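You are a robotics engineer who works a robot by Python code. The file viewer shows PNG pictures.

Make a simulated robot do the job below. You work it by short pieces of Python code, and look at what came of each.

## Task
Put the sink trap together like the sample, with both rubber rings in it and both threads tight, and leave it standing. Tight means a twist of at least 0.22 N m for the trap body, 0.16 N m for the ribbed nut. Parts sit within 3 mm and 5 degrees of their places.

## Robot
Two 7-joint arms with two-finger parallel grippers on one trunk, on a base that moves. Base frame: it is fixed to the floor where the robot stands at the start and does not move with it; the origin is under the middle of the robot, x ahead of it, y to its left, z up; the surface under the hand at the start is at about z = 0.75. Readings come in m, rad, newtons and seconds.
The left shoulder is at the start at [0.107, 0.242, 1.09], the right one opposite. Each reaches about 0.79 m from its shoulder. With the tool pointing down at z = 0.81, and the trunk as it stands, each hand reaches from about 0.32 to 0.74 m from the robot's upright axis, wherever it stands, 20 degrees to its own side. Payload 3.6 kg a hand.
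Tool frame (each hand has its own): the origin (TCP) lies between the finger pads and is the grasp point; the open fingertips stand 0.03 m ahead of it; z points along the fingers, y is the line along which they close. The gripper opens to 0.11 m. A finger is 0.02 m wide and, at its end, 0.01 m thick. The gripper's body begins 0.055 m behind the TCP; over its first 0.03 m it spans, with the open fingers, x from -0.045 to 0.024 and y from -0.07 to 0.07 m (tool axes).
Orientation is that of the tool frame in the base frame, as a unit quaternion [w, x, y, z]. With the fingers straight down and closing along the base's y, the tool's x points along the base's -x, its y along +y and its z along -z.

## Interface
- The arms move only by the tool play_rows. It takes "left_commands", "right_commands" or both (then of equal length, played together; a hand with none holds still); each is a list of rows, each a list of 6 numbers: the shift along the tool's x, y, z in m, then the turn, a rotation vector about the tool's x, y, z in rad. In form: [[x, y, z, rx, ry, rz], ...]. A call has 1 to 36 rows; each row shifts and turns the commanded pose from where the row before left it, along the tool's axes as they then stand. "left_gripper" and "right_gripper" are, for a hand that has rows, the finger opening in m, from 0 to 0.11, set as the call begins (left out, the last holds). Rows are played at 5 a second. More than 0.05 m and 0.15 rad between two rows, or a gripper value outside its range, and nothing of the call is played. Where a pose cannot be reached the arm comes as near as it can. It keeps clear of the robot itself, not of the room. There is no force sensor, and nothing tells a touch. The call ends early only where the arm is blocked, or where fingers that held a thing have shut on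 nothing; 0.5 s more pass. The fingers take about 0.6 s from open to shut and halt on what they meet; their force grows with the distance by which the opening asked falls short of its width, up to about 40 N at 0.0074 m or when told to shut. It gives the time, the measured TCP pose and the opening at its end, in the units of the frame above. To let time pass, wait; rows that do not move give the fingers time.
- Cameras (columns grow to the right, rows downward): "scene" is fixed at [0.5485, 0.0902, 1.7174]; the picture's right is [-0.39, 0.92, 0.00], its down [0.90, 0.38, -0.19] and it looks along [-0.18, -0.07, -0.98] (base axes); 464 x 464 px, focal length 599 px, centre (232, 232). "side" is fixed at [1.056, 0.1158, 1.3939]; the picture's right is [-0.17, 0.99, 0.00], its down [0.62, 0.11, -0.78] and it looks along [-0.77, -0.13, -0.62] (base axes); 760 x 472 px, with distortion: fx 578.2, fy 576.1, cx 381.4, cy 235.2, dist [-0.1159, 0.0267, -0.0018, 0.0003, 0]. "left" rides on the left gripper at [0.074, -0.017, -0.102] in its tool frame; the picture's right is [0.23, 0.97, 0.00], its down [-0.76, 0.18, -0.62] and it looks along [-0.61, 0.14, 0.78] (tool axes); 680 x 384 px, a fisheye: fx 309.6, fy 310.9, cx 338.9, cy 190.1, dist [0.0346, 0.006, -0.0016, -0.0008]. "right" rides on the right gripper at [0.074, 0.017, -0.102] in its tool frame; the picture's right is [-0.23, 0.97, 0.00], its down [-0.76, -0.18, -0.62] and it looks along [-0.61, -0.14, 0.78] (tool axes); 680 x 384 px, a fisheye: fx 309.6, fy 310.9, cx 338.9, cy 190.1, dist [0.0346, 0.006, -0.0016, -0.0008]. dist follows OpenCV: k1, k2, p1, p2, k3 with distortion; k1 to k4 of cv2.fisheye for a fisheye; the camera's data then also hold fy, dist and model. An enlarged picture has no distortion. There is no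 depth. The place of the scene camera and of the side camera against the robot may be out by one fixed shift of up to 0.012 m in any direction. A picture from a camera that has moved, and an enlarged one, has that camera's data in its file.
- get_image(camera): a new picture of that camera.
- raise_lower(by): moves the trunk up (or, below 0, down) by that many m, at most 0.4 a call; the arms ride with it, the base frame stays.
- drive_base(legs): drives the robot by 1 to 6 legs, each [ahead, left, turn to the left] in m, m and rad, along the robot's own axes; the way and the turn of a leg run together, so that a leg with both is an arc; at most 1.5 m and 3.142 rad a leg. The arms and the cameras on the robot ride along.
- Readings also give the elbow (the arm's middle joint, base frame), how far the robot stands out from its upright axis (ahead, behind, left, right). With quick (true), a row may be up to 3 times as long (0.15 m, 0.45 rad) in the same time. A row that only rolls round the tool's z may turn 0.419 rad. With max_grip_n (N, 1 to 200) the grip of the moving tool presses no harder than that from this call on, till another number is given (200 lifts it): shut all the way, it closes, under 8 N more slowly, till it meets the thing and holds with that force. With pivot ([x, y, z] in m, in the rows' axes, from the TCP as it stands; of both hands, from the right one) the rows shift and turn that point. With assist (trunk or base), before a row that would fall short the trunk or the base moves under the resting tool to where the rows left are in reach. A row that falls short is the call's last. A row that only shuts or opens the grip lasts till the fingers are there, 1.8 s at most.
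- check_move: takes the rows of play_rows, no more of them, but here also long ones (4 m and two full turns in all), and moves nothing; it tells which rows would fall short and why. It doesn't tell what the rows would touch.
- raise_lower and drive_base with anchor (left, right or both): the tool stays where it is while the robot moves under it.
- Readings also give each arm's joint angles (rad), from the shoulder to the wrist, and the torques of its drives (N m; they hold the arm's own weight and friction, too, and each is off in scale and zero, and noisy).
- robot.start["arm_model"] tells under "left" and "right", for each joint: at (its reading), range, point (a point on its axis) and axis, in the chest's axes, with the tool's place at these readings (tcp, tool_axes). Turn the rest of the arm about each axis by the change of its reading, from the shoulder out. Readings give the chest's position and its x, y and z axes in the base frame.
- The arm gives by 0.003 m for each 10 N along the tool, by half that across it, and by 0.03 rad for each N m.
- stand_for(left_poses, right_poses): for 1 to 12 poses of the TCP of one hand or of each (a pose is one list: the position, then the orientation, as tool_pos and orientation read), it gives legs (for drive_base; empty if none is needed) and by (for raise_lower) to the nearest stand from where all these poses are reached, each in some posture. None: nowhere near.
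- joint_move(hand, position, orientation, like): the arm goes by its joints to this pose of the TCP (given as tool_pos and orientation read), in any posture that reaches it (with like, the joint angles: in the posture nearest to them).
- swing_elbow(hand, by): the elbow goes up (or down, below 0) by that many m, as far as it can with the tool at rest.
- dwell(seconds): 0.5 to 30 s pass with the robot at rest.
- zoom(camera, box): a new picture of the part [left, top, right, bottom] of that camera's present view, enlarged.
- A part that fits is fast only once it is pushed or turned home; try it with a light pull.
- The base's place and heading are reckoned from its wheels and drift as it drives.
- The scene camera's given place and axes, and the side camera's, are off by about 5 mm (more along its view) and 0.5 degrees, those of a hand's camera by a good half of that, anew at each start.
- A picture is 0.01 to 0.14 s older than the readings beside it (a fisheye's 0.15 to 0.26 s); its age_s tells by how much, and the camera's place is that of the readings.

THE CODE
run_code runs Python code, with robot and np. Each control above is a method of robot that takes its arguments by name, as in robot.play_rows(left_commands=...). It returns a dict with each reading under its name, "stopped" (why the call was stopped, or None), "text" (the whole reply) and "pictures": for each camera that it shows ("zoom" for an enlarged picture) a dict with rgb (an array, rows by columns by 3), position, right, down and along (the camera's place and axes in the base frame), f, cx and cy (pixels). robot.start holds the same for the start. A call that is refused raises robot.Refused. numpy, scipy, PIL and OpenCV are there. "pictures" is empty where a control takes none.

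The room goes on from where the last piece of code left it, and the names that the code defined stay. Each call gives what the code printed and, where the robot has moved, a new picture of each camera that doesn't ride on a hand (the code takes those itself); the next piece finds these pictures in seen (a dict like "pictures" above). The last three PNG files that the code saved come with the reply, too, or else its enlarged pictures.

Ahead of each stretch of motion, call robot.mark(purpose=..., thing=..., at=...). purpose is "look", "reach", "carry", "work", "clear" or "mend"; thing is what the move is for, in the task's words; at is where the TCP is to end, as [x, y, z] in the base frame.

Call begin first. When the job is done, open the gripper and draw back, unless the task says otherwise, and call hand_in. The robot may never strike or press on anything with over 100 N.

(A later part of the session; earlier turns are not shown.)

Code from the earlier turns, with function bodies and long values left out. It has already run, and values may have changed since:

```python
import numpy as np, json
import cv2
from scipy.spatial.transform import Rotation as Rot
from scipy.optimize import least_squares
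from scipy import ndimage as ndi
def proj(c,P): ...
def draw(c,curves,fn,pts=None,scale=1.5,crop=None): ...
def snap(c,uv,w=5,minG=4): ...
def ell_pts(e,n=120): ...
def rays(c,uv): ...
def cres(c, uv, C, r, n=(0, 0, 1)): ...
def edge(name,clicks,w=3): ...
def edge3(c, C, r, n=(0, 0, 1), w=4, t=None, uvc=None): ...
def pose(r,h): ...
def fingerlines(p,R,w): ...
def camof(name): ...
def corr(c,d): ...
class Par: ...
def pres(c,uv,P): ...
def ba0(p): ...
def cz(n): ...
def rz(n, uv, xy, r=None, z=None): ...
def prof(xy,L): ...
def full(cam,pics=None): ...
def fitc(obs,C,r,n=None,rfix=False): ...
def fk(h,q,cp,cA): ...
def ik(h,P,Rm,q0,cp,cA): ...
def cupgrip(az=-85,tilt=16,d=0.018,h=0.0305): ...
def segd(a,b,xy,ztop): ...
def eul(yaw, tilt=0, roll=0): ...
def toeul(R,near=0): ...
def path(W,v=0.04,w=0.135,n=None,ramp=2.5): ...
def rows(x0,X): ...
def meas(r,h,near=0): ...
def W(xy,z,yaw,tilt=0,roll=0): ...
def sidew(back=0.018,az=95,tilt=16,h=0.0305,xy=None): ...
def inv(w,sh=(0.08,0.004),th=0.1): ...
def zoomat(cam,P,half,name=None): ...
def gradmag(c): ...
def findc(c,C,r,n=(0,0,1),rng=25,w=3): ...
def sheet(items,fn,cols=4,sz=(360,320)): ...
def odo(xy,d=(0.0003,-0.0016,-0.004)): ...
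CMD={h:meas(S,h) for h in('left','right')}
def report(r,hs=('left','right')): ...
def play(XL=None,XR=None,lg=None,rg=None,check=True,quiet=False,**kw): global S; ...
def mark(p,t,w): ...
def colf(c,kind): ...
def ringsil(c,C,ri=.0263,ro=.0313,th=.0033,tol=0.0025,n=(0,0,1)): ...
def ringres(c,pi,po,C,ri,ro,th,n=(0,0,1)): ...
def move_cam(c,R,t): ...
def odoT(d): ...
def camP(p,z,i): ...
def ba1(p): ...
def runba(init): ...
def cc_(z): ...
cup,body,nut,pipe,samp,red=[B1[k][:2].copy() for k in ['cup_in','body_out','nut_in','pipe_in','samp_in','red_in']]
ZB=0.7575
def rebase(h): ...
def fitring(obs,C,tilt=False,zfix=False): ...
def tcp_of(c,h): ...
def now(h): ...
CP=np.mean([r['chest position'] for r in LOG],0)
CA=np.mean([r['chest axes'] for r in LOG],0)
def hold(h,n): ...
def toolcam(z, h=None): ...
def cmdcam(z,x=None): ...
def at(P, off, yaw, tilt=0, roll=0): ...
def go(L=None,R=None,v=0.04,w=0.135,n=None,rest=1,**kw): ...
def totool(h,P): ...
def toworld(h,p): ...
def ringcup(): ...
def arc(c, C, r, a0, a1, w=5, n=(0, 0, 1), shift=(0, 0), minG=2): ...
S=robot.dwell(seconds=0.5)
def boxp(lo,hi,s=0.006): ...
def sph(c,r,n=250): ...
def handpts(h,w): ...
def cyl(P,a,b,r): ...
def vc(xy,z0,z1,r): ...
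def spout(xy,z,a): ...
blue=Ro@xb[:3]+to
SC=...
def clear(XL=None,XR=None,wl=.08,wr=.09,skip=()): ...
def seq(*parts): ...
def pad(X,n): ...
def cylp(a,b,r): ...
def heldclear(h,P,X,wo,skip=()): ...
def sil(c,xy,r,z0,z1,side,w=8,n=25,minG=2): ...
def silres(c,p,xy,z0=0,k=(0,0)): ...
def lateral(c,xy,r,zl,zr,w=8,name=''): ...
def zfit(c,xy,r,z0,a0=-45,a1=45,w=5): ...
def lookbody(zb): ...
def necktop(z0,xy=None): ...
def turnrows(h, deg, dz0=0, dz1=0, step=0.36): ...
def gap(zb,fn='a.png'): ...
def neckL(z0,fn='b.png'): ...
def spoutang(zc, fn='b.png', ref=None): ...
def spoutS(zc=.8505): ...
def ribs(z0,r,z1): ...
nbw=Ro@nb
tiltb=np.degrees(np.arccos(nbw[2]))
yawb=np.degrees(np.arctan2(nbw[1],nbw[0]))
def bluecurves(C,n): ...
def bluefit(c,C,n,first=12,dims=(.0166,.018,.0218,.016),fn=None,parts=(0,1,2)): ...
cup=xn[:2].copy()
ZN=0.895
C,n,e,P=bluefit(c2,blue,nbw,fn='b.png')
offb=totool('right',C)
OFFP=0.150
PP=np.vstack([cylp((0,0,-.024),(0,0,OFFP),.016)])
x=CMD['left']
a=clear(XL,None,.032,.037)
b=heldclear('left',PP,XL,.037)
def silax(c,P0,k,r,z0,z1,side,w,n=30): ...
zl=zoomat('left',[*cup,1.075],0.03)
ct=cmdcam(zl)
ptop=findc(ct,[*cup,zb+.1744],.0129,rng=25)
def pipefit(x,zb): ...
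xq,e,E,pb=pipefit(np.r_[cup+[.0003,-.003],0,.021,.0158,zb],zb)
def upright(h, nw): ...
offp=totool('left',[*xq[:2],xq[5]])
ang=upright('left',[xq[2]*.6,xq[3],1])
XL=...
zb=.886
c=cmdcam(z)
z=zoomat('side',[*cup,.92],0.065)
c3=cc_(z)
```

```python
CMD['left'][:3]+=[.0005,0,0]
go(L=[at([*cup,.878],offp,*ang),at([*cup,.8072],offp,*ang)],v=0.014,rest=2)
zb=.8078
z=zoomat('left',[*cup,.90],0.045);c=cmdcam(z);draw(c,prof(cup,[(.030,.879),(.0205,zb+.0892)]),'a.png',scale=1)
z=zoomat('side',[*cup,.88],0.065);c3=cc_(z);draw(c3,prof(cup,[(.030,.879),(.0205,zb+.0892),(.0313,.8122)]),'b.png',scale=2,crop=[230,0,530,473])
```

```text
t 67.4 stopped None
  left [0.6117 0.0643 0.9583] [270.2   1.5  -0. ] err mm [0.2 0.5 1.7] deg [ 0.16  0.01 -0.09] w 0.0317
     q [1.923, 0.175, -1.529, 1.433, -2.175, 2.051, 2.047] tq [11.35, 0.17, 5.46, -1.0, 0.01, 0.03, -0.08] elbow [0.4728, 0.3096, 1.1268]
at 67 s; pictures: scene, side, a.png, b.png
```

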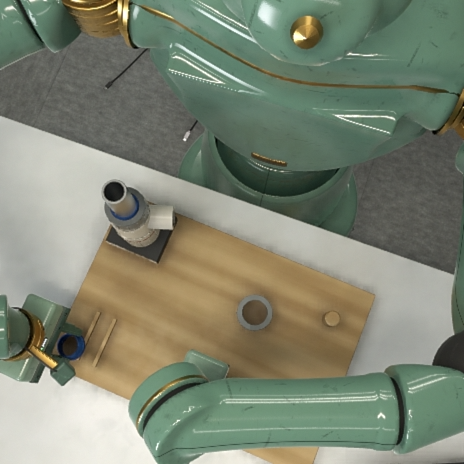

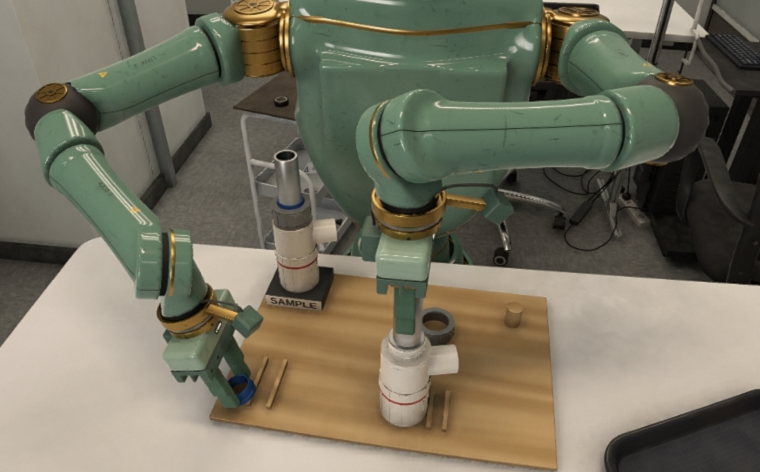

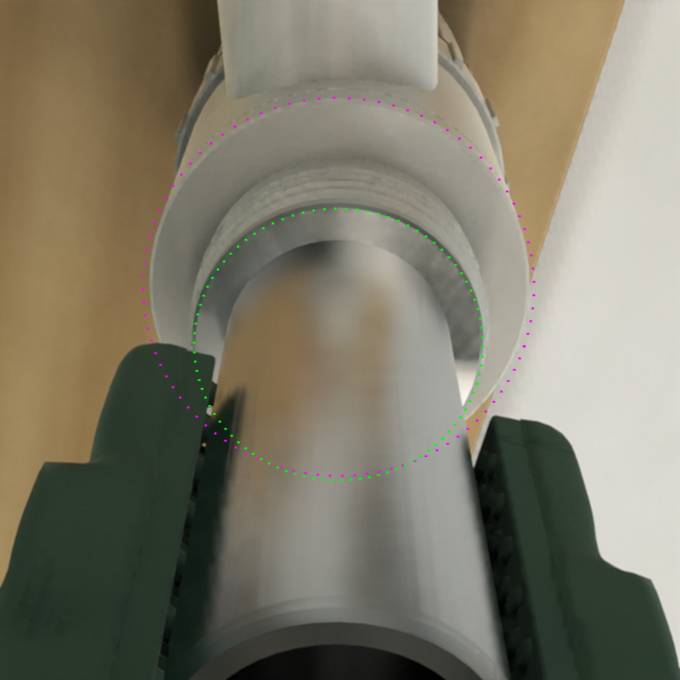

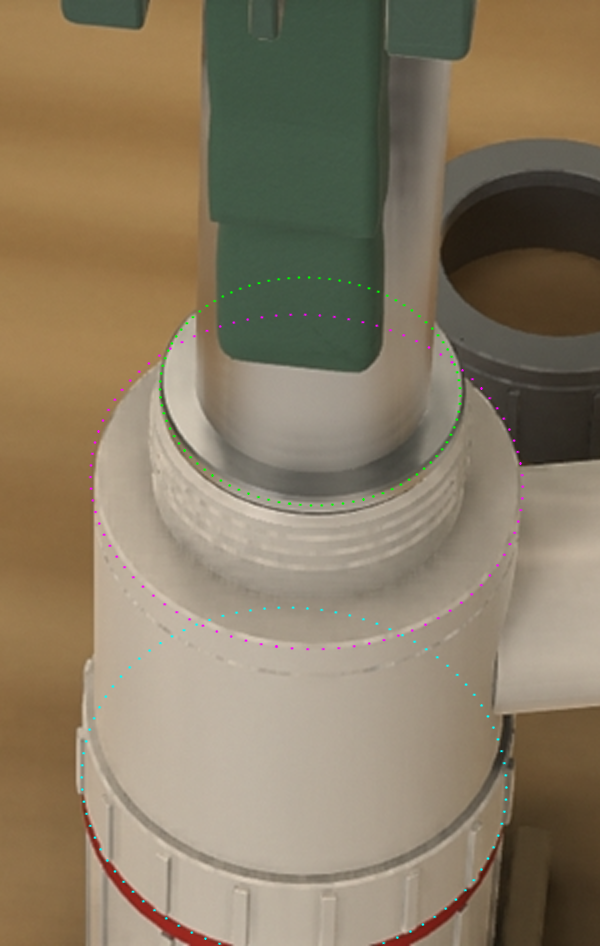

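```python
ZP=0.9822
SC['cup']=[vc(cup,ZB,.83,.0315),vc(cup,ZB,.879,.030),vc(cup,ZB,.897,.022),spout(cup,.8505,104),vc(cup,ZB,ZP,.016)];SC['peg']=[vc(pipe,ZB,.79,.012)]
gn=W(nut,.7816-.009+.0302,295)
XL=path([CMD['left'],W((.600,.115),.955,281,1),W((.52,.135),.905,292),W(nut+[.002,.003],.842,295),gn],v=0.028)
XR=path([CMD['right'],at(blue+nbw*.04,offb,yawb,tiltb-1),at([.622,-.11,.98],offb,-90,4),at([*(cup+[.001,-.012]),1.017],offb,-90,0),at([*cup,ZP+.0215],offb,-90,0)],v=0.028)
n=max(len(XL),len(XR))+3;XL,XR=pad(XL,n),pad(XR,n)
m=clear(XL,XR,.075,.037)
PR=cylp((0,0,.0216),(0,0,.0376),.022)
sv=CMD['left'];CMD['left']=gn;b=heldclear('right',PR,XR,.075);CMD['left']=sv
XR2=path([XR[-1],at([*cup,.913],offb,-90,0)],v=.04);clear([gn]*len(XR2),XR2,.055,.037)
print(robot.check_move(left_commands=rows(CMD['left'],pad(XL,n+len(XR2))),right_commands=rows(CMD['right'],seq(XR,XR2)))['text'])
```

```text
20 rows {'l:cup': (19, 3), 'l:nut': (10, 11), 'l:board': (15, 12), 'r:cup': (13, 16), 'r:board': (17, 0)}
held {'cup': (8, 16)}
5 rows {'hands': (29, 4), 'l:cup': (47, 0), 'l:nut': (0, 0), 'l:board': (15, 0), 'r:cup': (2, 2)}
every row is in reach
at 67 s; pictures: scene, side
```

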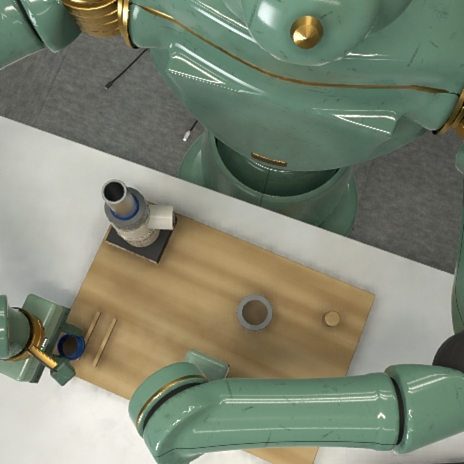

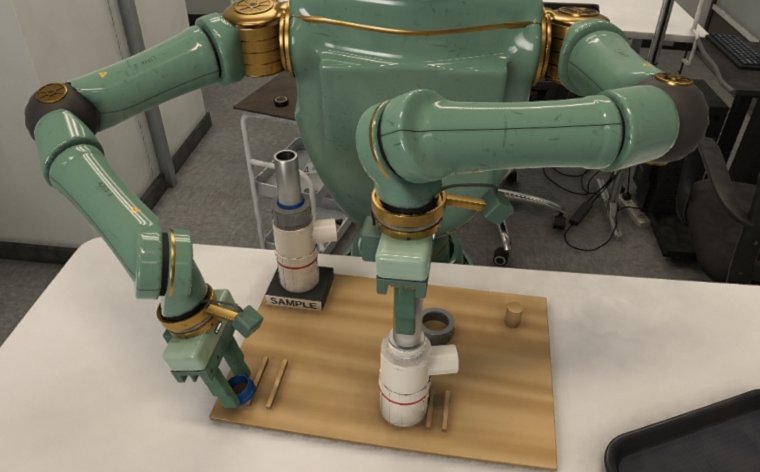

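```python
mark('clear','pipe',CMD['left'])
play(XL=hold('left',1),lg=0.075,check=False,quiet=True);assert S['left_gripper_width']>0.071
mark('carry','blue rubber ring (right hand), while the left hand reaches for the ribbed nut',at([*cup,.913],offb,-90,0))
play(XL,XR)
Cb=toworld('right',offb)
z=zoomat('right',Cb-[0,0,.015],0.045);c2=cmdcam(z)
C,n,e,P=bluefit(c2,Cb,np.array([0,0,1.]));Rr=eul(*CMD['right'][3:]);print(C,n,e,'tool',totool('right',C),Rr.T@n)
draw(c2,prof(cup,[(.0129,ZP),(.016,ZP),(.0205,.897),(.030,.879)]),'a.png',scale=1.4)
z=zoomat('side',[*cup,.99],0.04);c3=cc_(z);draw(c3,bluecurves(C,n)[1:]+prof(cup,[(.0129,ZP)]),'b.png',scale=2,crop=[130,0,630,473])
z=zoomat('left',[*nut,.775],0.05);c=cmdcam(z);p=findc(c,[*nut,.7816],.0197);xp,e=fitc([(c,p)],[*nut,.7816],.0197,rfix=True);print('nut',xp,e,totool('left',xp[:3]))
draw(c,prof(nut,[(.0197,.7816),(.0272,.7816)]),'c.png',scale=1,pts=p)
```

```text
t 72.5 stopped None
  left [0.4723 0.0913 0.8037] [295.1   0.1   0.2] err mm [1.3 0.3 0.9] deg [0.07 0.13 0.22] w 0.0744
     q [1.48, 0.405, -1.555, 2.051, -2.539, 1.965, 2.906] tq [9.14, -0.69, 6.31, 1.9, 0.07, 0.12, -0.09] elbow [0.4375, 0.378, 0.9918]
  right [0.6116 0.0635 1.0273] [-90.2   0.2   0. ] err mm [ 0.2 -0.2  2. ] deg [-0.24  0.16  0.  ] w 0.0365
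     q [2.185, 0.119, -1.686, 1.33, -1.829, 1.939, -0.906] tq [16.11, 2.44, 8.53, -2.22, 0.0, 0.02, 0.12] elbow [0.5049, -0.2026, 1.1983]
[0.6114 0.0641 1.0039] [-0.0076  0.0032  1.    ] 0.0742234968299382 tool [ 0.0004 -0.      0.0214] [ 0.0032 -0.0076 -1.    ]
nut [0.4714 0.0899 0.7828 0.0197] 0.11093368167563267 [-0.0012 -0.0001  0.02  ]
at 73 s; pictures: scene, side, a.png, b.png, c.png
```

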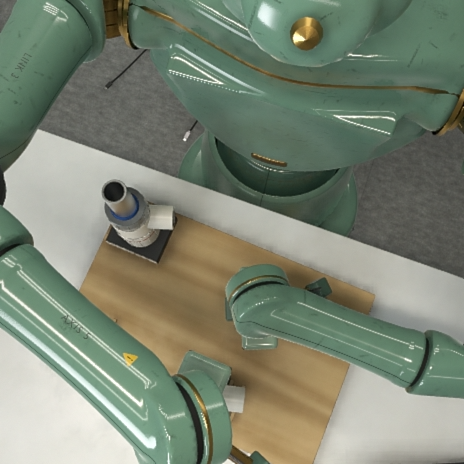

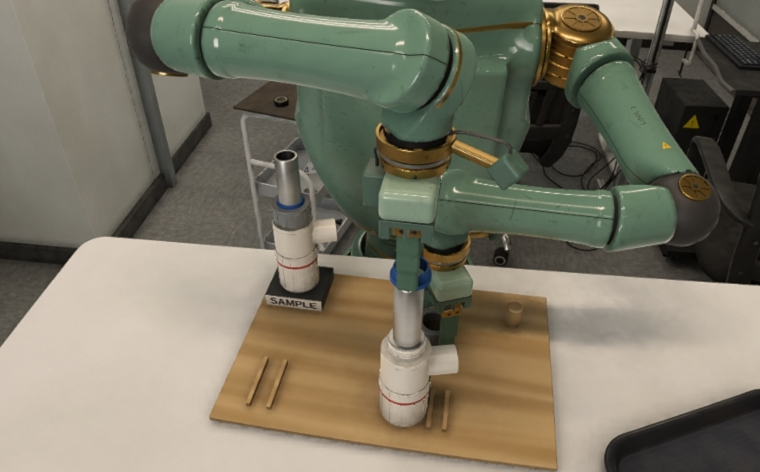

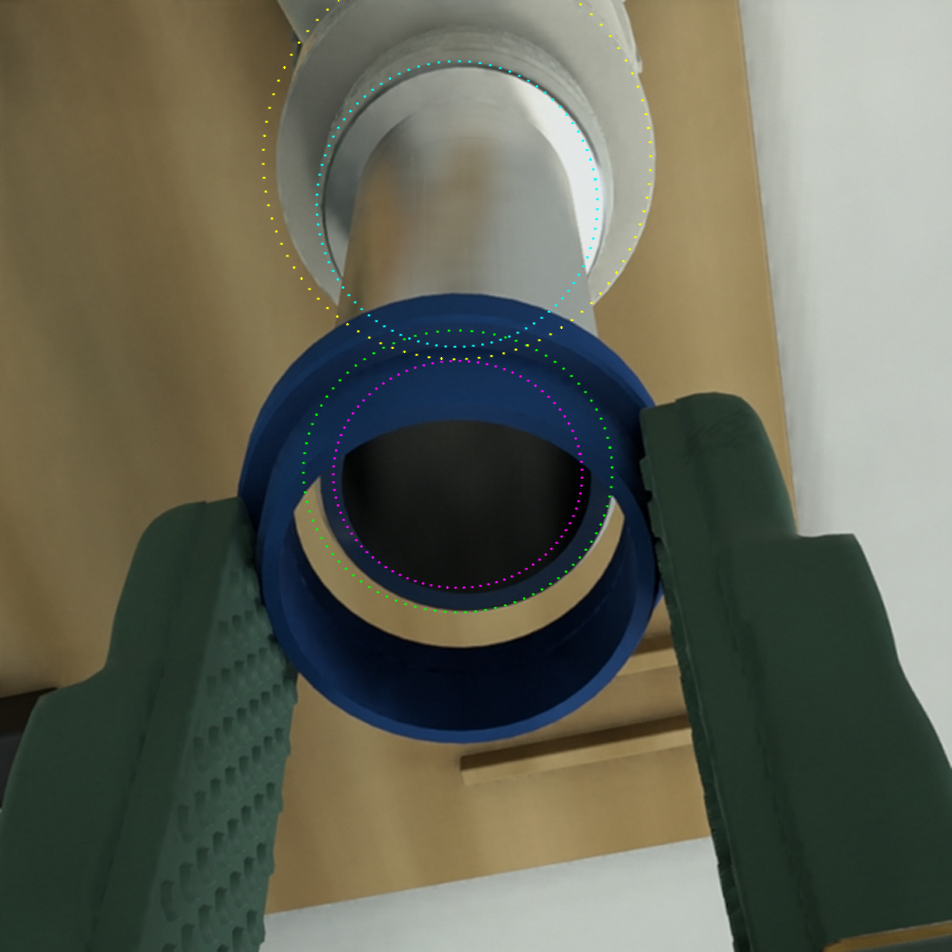

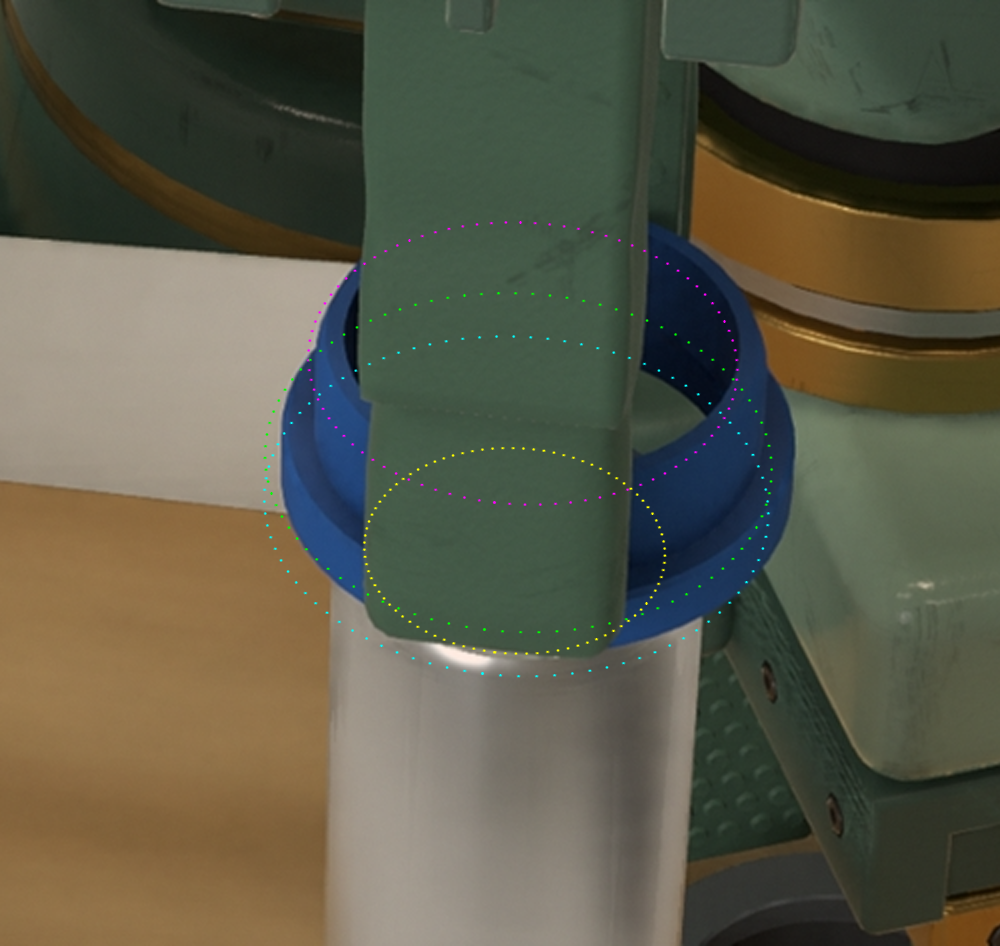

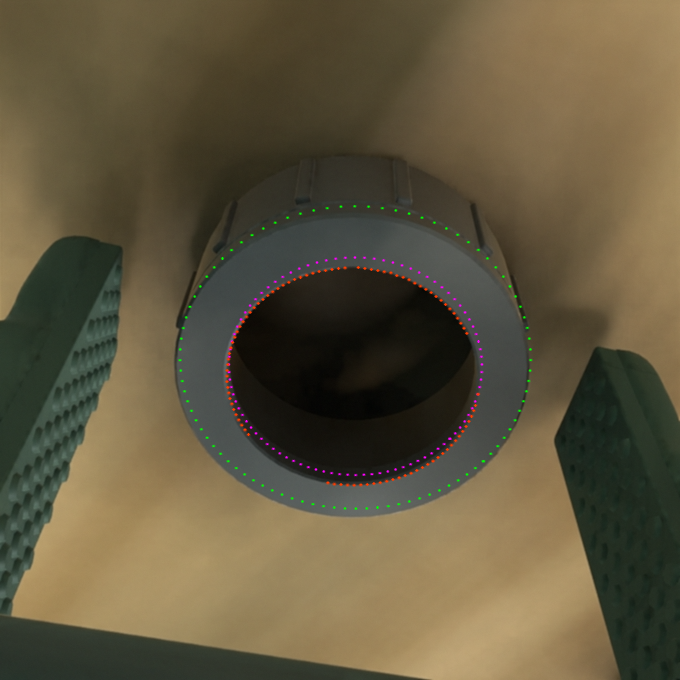

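```python
d0=np.array([-.0009,.0016,.0018])
cs=move_cam(c2,np.eye(3),d0)
p_in=arc(cs,[*cup,ZP],.01292,85,275,5,minG=1);p_fl=arc(cs,[*cup,.897],.0203,-90,90,4)
Cs=C+d0
p_s=[silax(c3,np.r_[cup,ZP],(0,0),.016,.955,.975,s,5) for s in(-1,1)]
v=ndi.gaussian_filter(colf(c3,'blue'),0.6);v4=cv2.resize(v,None,fx=4,fy=4);cn,_=cv2.findContours((v4>0.2).astype(np.uint8),cv2.RETR_LIST,cv2.CHAIN_APPROX_NONE)
pb=(np.vstack([k[:,0] for k in cn if len(k)>200])+.5)/4;pb=pb[::10]
def bsil(c,p,C,n): return np.min([cres(c,p,C-n*d,r,n) for d,r in [(0,.018),(.006,.0186),(.011,.0218),(.0135,.022),(.016,.0218)]],0)
pb=pb[(np.abs(bsil(c3,pb,Cs,n))<.0007)&((pb[:,0]<130+350/2)|(pb[:,0]>130+655/2))]
def f(x):
    cs=move_cam(c2,np.eye(3),x[:3])
    return np.r_[cres(cs,p_in,[*x[3:5],ZP],.01292),bsil(c3,pb,C+x[:3],n),np.concatenate([np.abs(silres(c3,p,x[3:5])[0])-.016 for p in p_s]),(x[3:5]-cup)]*1000
s=least_squares(f,np.r_[d0,cup],loss='soft_l1',f_scale=.1,x_scale=.001);print(s.x[:3],s.x[3:]-cup,np.median(np.abs(s.fun)),len(pb),len(p_in))
print('ring minus pipe',(C+s.x[:3])[:2]-s.x[3:5])
cs=move_cam(c2,np.eye(3),s.x[:3]);s2=least_squares(lambda x:cres(cs,p_fl,[*x[:2],.897],x[2])*1000,[*cup,.0203],loss='soft_l1',f_scale=.1,x_scale=.001);print('collar',s2.x[:2]-cup,s2.x[2])
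draw(cs,prof(s.x[3:5],[(.0129,ZP),(.0158,ZP)]),'a.png',pts=p_in,scale=2,crop=[150,180,520,560]);draw(c3,bluecurves(C+s.x[:3],n)[1:],'b.png',pts=np.vstack([pb]+p_s),scale=1.6,crop=[200,80,560,473])
dR=s.x.copy()
```

```text
[-0.0029  0.0013  0.0004] [-0.0022  0.0002] 0.05869898831339174 158 76
ring minus pipe [-0.0007  0.0012]
collar [-0.002   0.0003] 0.02039205058049384
at 73 s; pictures: a.png, b.png
```

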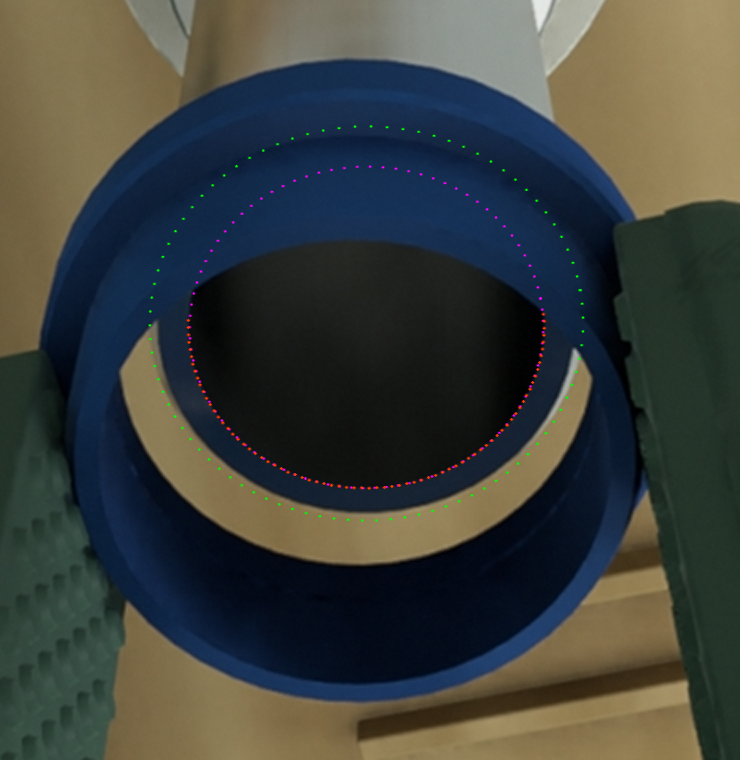

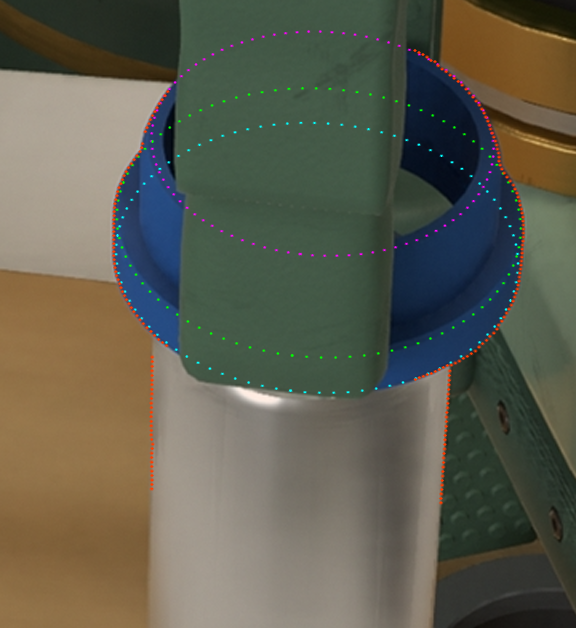

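```python
CMD['right'][:3]+=[-.0008,.0012,.0012];offb=np.array([.0004,0,.0215])
CMD['left'][:3]+=[-.0004,.0011,-.0011]
XR=seq(*[at([*cup,ZP+.016+q],offb,-90,0,0) for q in(.0055,.0035,.001,-.002,-.006,-.010,-.010)])
XL=seq(*[gn]*len(XR))
play(XL,XR)
def lookblue():
    Cb=toworld('right',offb)
    z=zoomat('right',Cb-[0,0,.005],0.05);c2=cmdcam(z);draw(c2,bluecurves(Cb,np.array([0,0,1.]))[1:]+prof(cup,[(.0129,ZP),(.0293,.879)]),'a.png',scale=1.2)
    z=zoomat('side',Cb-[0,0,.02],0.055);c3=cc_(z);draw(c3,bluecurves(Cb,np.array([0,0,1.]))[1:]+prof(cup,[(.0293,.879)]),'b.png',scale=2,crop=[180,0,580,473]);return c2,c3
c2,c3=lookblue()
```

```text
t 74.0 stopped None
  left [0.4736 0.0906 0.805 ] [295.1   0.1   0.2] err mm [ 2.6 -0.4  2.2] deg [0.07 0.13 0.22] w 0.0744
     q [1.482, 0.4, -1.553, 2.049, -2.538, 1.969, 2.906] tq [9.59, -0.68, 6.2, 1.91, 0.02, 0.12, -0.07] elbow [0.4369, 0.3781, 0.9921]
  right [0.6123 0.0634 1.0103] [-90.2   0.2   0. ] err mm [ 0.9 -0.3  0.6] deg [-0.24  0.16  0.  ] w 0.0365
     q [2.152, 0.127, -1.693, 1.349, -1.841, 1.906, -0.88] tq [16.43, 1.93, 8.51, -2.03, -0.09, 0.01, 0.1] elbow [0.5093, -0.2099, 1.1904]
at 74 s; pictures: scene, side, a.png, b.png
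```

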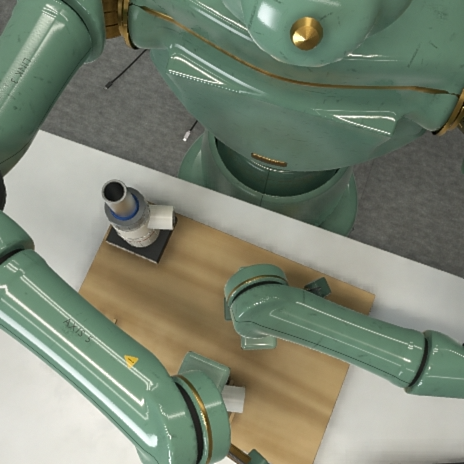

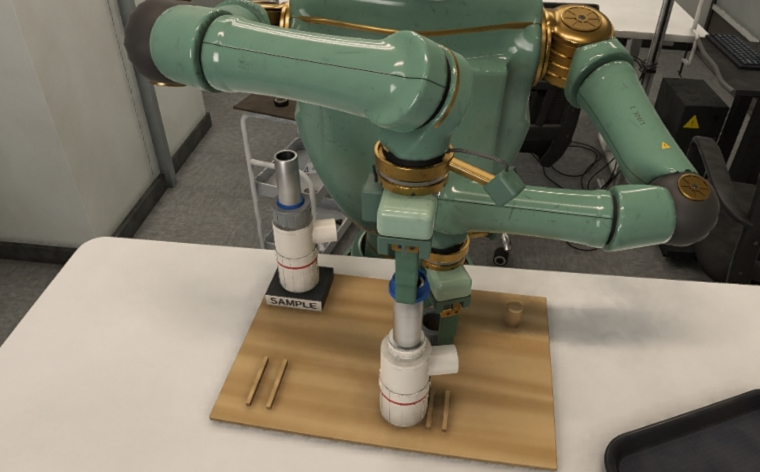

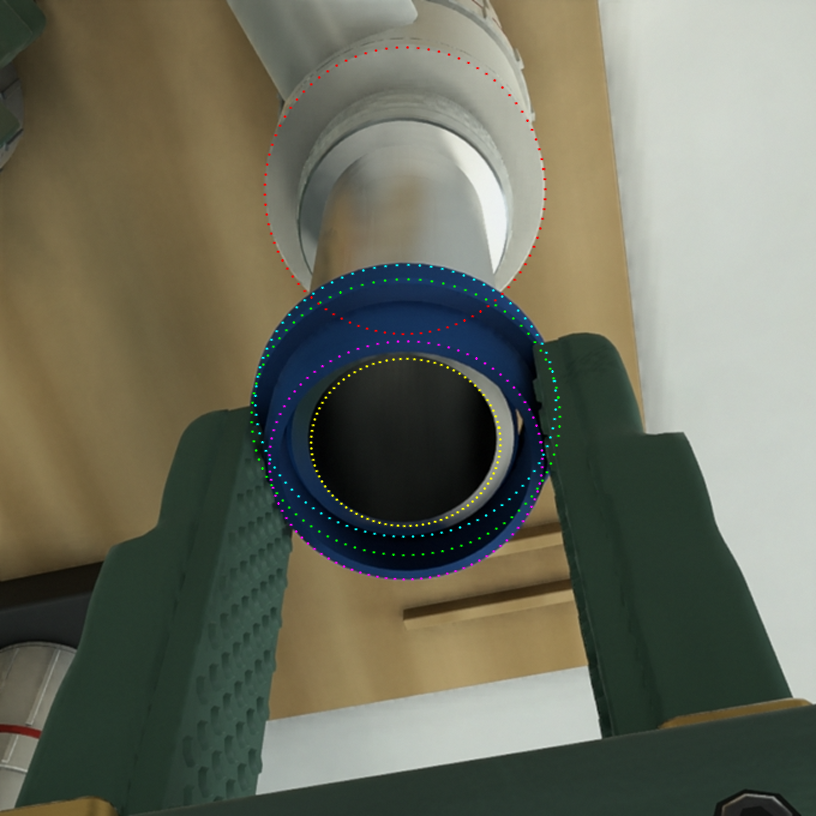

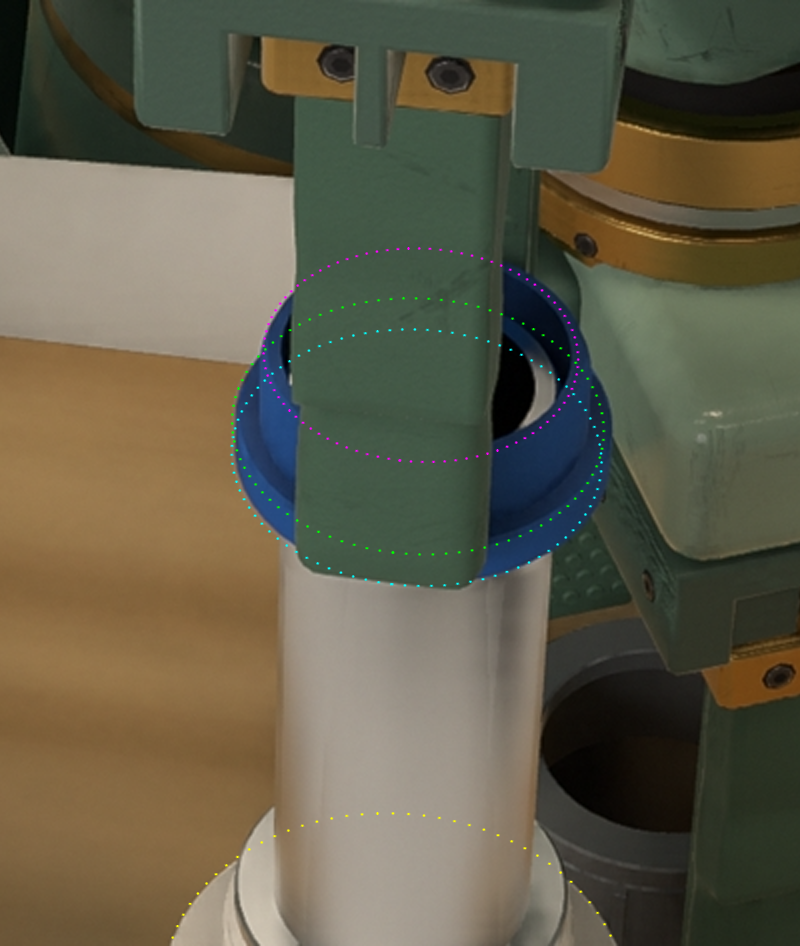

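```python
CMD['right'][:3]+=[.0002,.0003,0]
XR=path([CMD['right'],at([*cup,.98],offb,-90,0),at([*cup,.9125],offb,-90,0)],v=0.014);XR=pad(XR,len(XR)+2)
play(seq(*[gn]*len(XR)),XR,lg=0.0)
c2,c3=lookblue()
z=zoomat('left',[*nut,.775],0.05);c=cmdcam(z);p=findc(c,[*nut,.7816],.0197);xp,e=fitc([(c,p)],[*nut,.7816],.0197,rfix=True);print('nut',xp,e,totool('left',xp[:3]))
draw(c,prof(nut,[(.0197,.7816),(.0272,.7816),(.0275,ZB)]),'c.png',scale=1.2)
```

```text
t 76.1 stopped None
  left [0.4732 0.0905 0.8053] [295.    0.1  -0.1] err mm [ 2.2 -0.5  2.5] deg [ 0.    0.06 -0.1 ] w 0.0544
     q [1.484, 0.398, -1.555, 2.051, -2.541, 1.97, 2.908] tq [9.86, -1.1, 5.69, 1.96, 0.07, 0.07, -0.03] elbow [0.4369, 0.3781, 0.9921]
  right [0.613  0.0628 0.9363] [-90.2   0.2   0. ] err mm [ 1.6 -0.9  2.3] deg [-0.24  0.16  0.  ] w 0.0365
     q [2.014, 0.143, -1.731, 1.417, -1.902, 1.772, -0.771] tq [15.78, 1.05, 7.9, -1.42, 0.04, 0.07, 0.07] elbow [0.52, -0.2135, 1.1479]
nut [0.4709 0.091  0.7823 0.0197] 0.054133716505043915 [ 0.0001 -0.      0.0205]
at 76 s; pictures: scene, side, a.png, b.png, c.png
```

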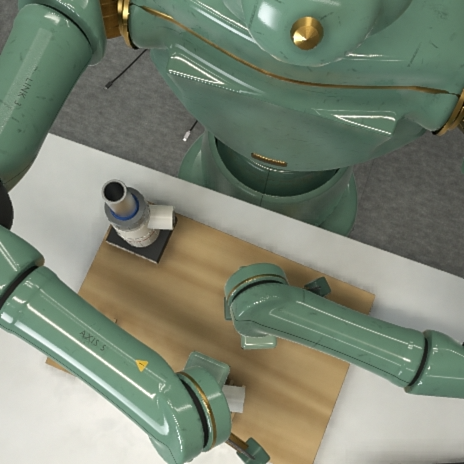

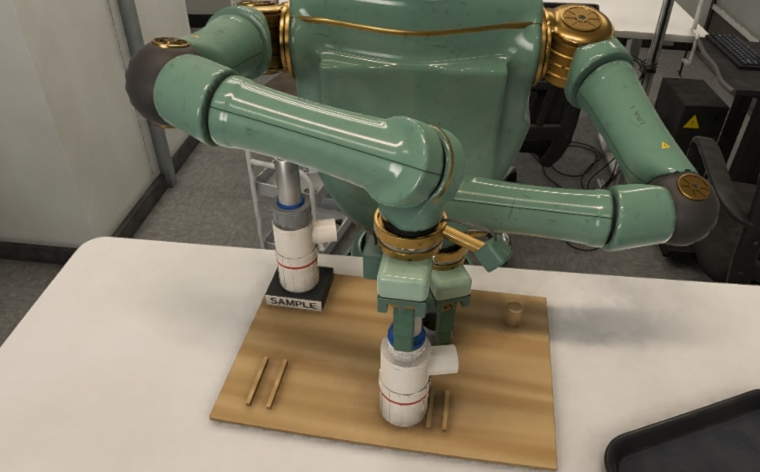

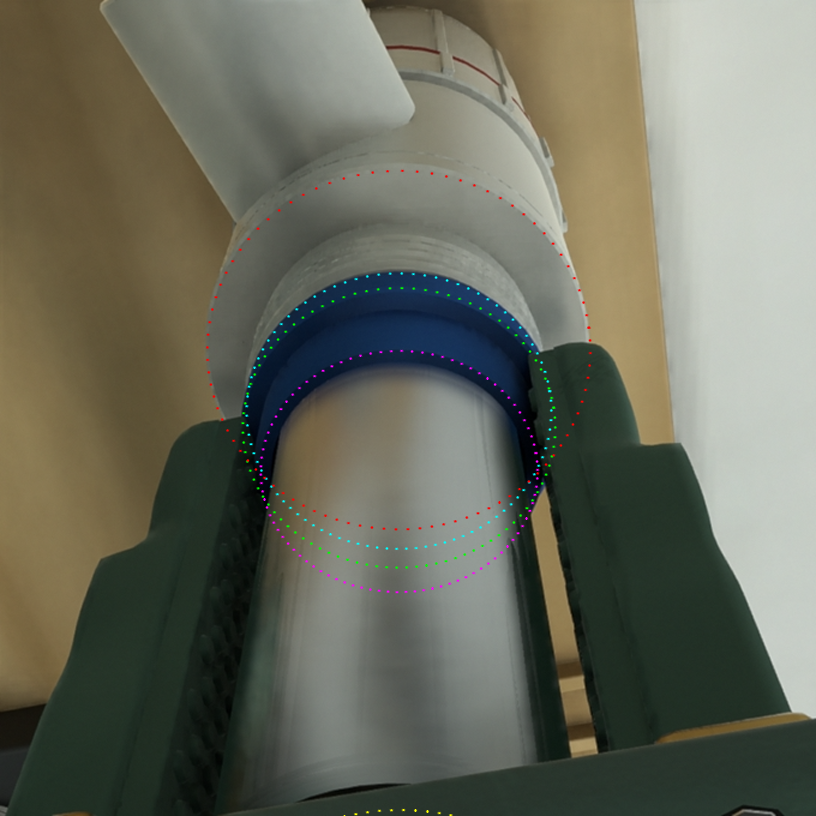

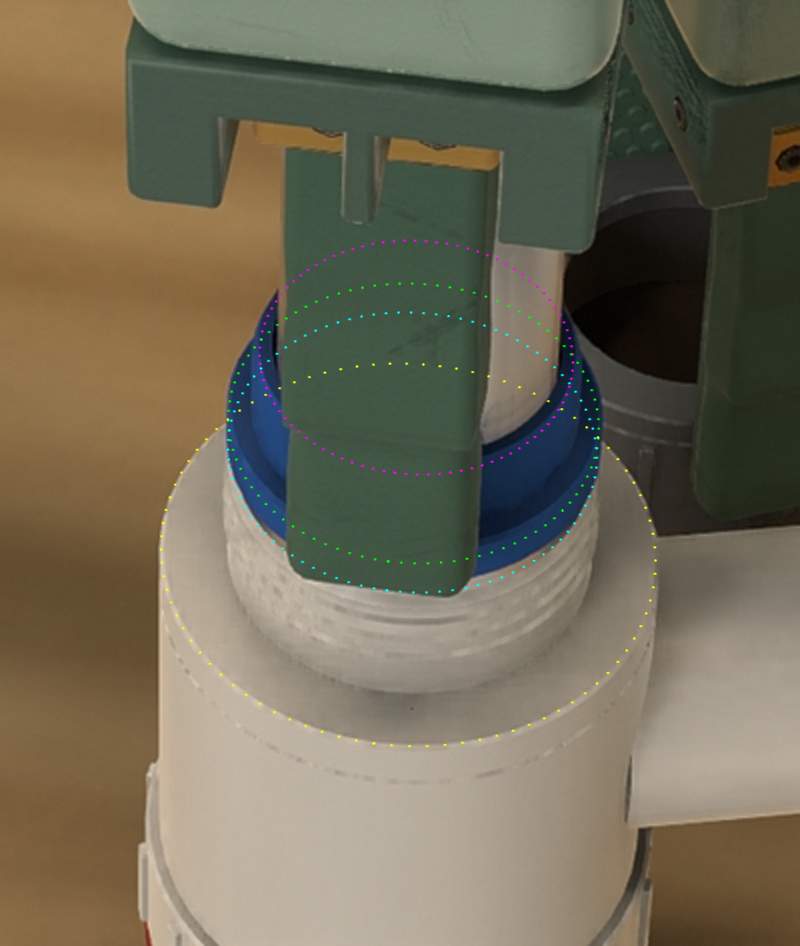

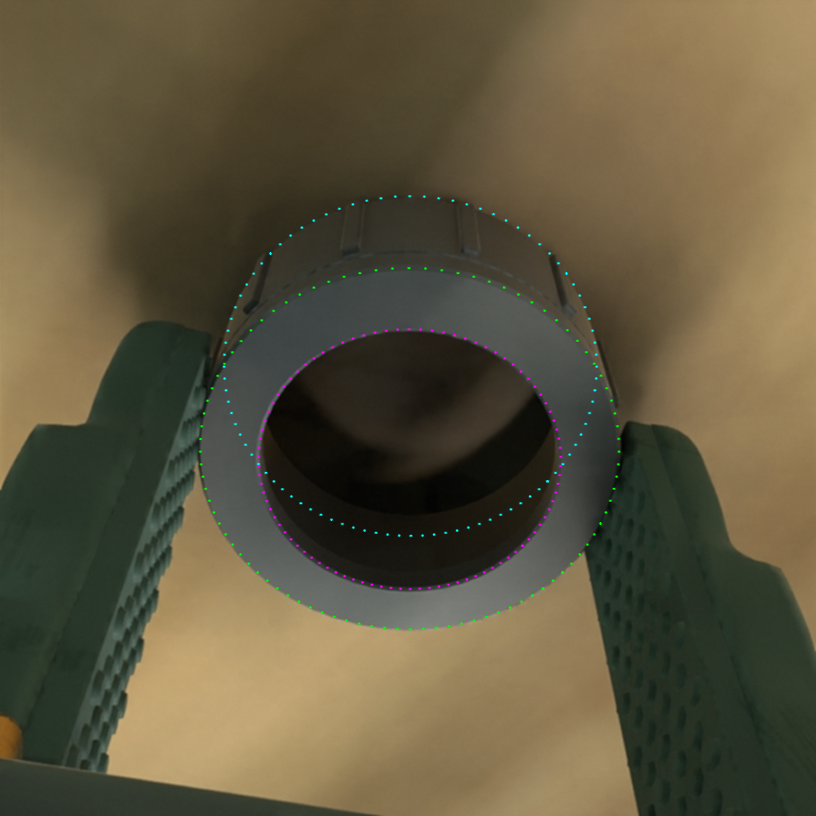

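```python
CMD['right'][:3]+=[.0003,-.0003,.0003]
SC.pop('nut');SC['cup']+=[vc(cup,ZB,.902,.022),vc(cup,ZB,.913,.019)]
gr2=sidew(.018,95,12,.846-ZB)
x=CMD['right']
XR=path([x,W(cup+[.002,-.038],.926,-89,18),W(cup+[.004,-.045],.885,-87,50),gr2],v=0.025,w=0.125)
OFFN=.0452
x=CMD['left']
XL=seq(hold('left',2),path([x,W(nut+[.005,.003],.90,297),W((.53,.085),1.03,306),W(cup-[.01,0],1.048,319),W(cup,.990+OFFN,322)],v=0.03))
n=max(len(XL),len(XR))+2;XL,XR=pad(XL,n),pad(XR,n)
m=clear(XL,XR,.055,.085);PN=cylp((0,0,.021),(0,0,OFFN),.028);b=heldclear('left',PN,XL[8:],.085)
XT=path([XL[-1],W(cup,.93,322),W(cup,.929,-20)],v=.08,w=.6);clear(XT,[gr2]*len(XT),.07,.06,skip=('cup',))
A=seq(XL[1::2],XT);Bq=pad(seq(XR[1::2],[gr2]),len(A))
print(robot.check_move(left_commands=rows(CMD['left'],A),right_commands=rows(CMD['right'],Bq))['text'])
q=np.array(S['right_joint angles'])
for w_ in XR[:16]:
    q,e=ik('right',w_[:3],eul(*w_[3:]),q,CP,CA);pts=fk('right',q,CP,CA)[2];print(pts[3].round(2),round(segd(pts[3],pts[5],samp,1.005),3),round(segd(pts[1],pts[3],samp,1.005),3),end=' | ')
```

```text
18 rows {'hands': (30, 0), 'l:cup': (26, 15), 'l:board': (15, 0), 'r:cup': (6, 1), 'r:board': (60, 12)}
held {'other': (1, 5), 'cup': (14, 7)}
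14 rows {'hands': (24, 12), 'r:board': (60, 0)}
every row is in reach
[ 0.52 -0.22  1.14] 0.185 0.154 | [ 0.52 -0.25  1.13] 0.186 0.161 | [ 0.52 -0.29  1.11] 0.184 0.17 | [ 0.51 -0.31  1.09] 0.18 0.176 | [ 0.51 -0.33  1.07] 0.176 0.181 | [ 0.5  -0.35  1.05] 0.173 0.185 | [ 0.49 -0.36  1.02] 0.172 0.189 | [ 0.47 -0.37  1.  ] 0.175 0.192 | [ 0.46 -0.38  0.98] 0.177 0.194 | [ 0.45 -0.37  0.95] 0.175 0.193 | [ 0.44 -0.36  0.92] 0.17 0.191 | [ 0.43 -0.35  0.91] 0.164 0.188 | [ 0.43 -0.35  0.9 ] 0.16 0.187 | [ 0.43 -0.35  0.9 ] 0.16 0.187 | [ 0.43 -0.35  0.9 ] 0.16 0.187 | [ 0.43 -0.35  0.9 ] 0.16 0.187 |
at 76 s; pictures: scene, side
```

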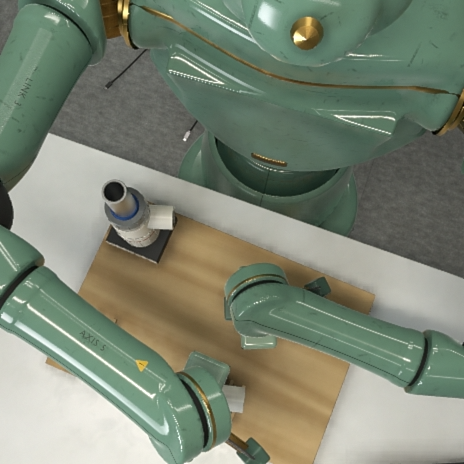

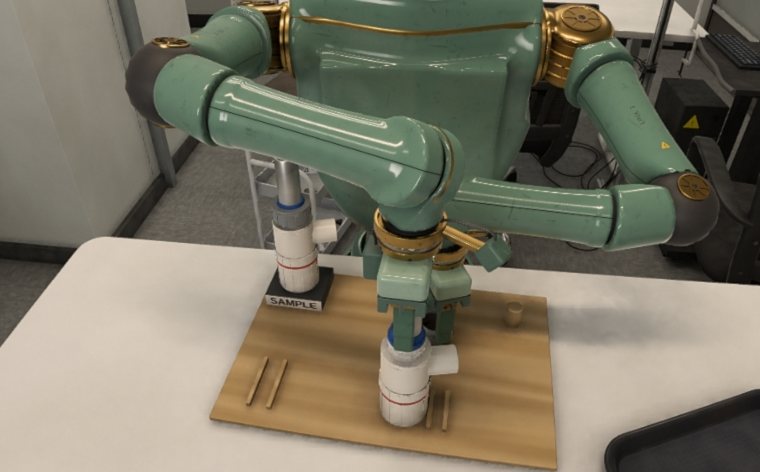

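```python
XR=pad(path([CMD['right'],W(cup+[.002,-.038],.936,-89,17),W(cup+[.004,-.045],.888,-87,50),gr2],v=0.025,w=0.125),len(XL))
assert clear(XL,XR,.055,.085)>.006
mark('clear','blue rubber ring',CMD['right'])
play(XR=hold('right',1),rg=0.085,check=False,quiet=True);assert S['right_gripper_width']>0.08
mark('carry','ribbed nut (left hand), while the right hand reaches for the trap body',W(cup,.935,322))
play(XL,XR)
z=zoomat('left',[*cup,.99],0.05);c=cmdcam(z);Cn=toworld('left',[0,0,.0212]);draw(c,prof(Cn[:2],[(.0197,Cn[2]),(.0272,Cn[2])])+prof(cup,[(.0129,ZP),(.0293,.879)]),'a.png',scale=1.2)
z=zoomat('side',[*cup,.90],0.04);c3=cc_(z);draw(c3,bluecurves(np.r_[cup,.913],np.array([0,0,1.]))[1:]+prof(cup,[(.0293,.879)]),'b.png',scale=1.8,crop=[130,0,630,473])
z=zoomat('right',[*cup,.875],0.055);c2=cmdcam(z);draw(c2,bluecurves(np.r_[cup,.913],np.array([0,0,1.]))[1:]+prof(cup,[(.0293,.879)]),'c.png',scale=1.3)
p=lateral(c2,cup,.030,(.85,.875),(.85,.875),12,'R cam body')
```

```text
18 rows {'hands': (30, 0), 'l:cup': (26, 15), 'l:board': (15, 0), 'r:cup': (7, 0), 'r:board': (60, 12)}
t 80.6 stopped None
  left [0.611  0.0628 1.0363] [322.1  -0.3   0. ] err mm [-0.4 -1.3  1.1] deg [ 0.08 -0.25  0.03] w 0.0544
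     q [1.998, 0.152, -1.381, 1.358, -2.272, 2.29, 2.786] tq [12.19, 1.79, 6.2, -0.98, 0.03, -0.06, -0.06] elbow [0.4704, 0.304, 1.152]
  right [0.613  0.0467 0.8491] [-84.7  78.   -0.7] err mm [ 0.1  0.1 -0.6] deg [ 0.35 -0.02 -0.68] w 0.0853
     q [1.016, 0.56, -1.031, 1.552, -1.211, 0.915, -1.574] tq [13.9, 1.43, 8.42, 5.03, 0.67, 0.06, 0.09] elbow [0.4303, -0.3494, 0.9039]
R cam body offset mm 0.33 along [0.97 0.24] radius 29.50 sd 0.49 0.01
at 81 s; pictures: scene, side, a.png, b.png, c.png
```

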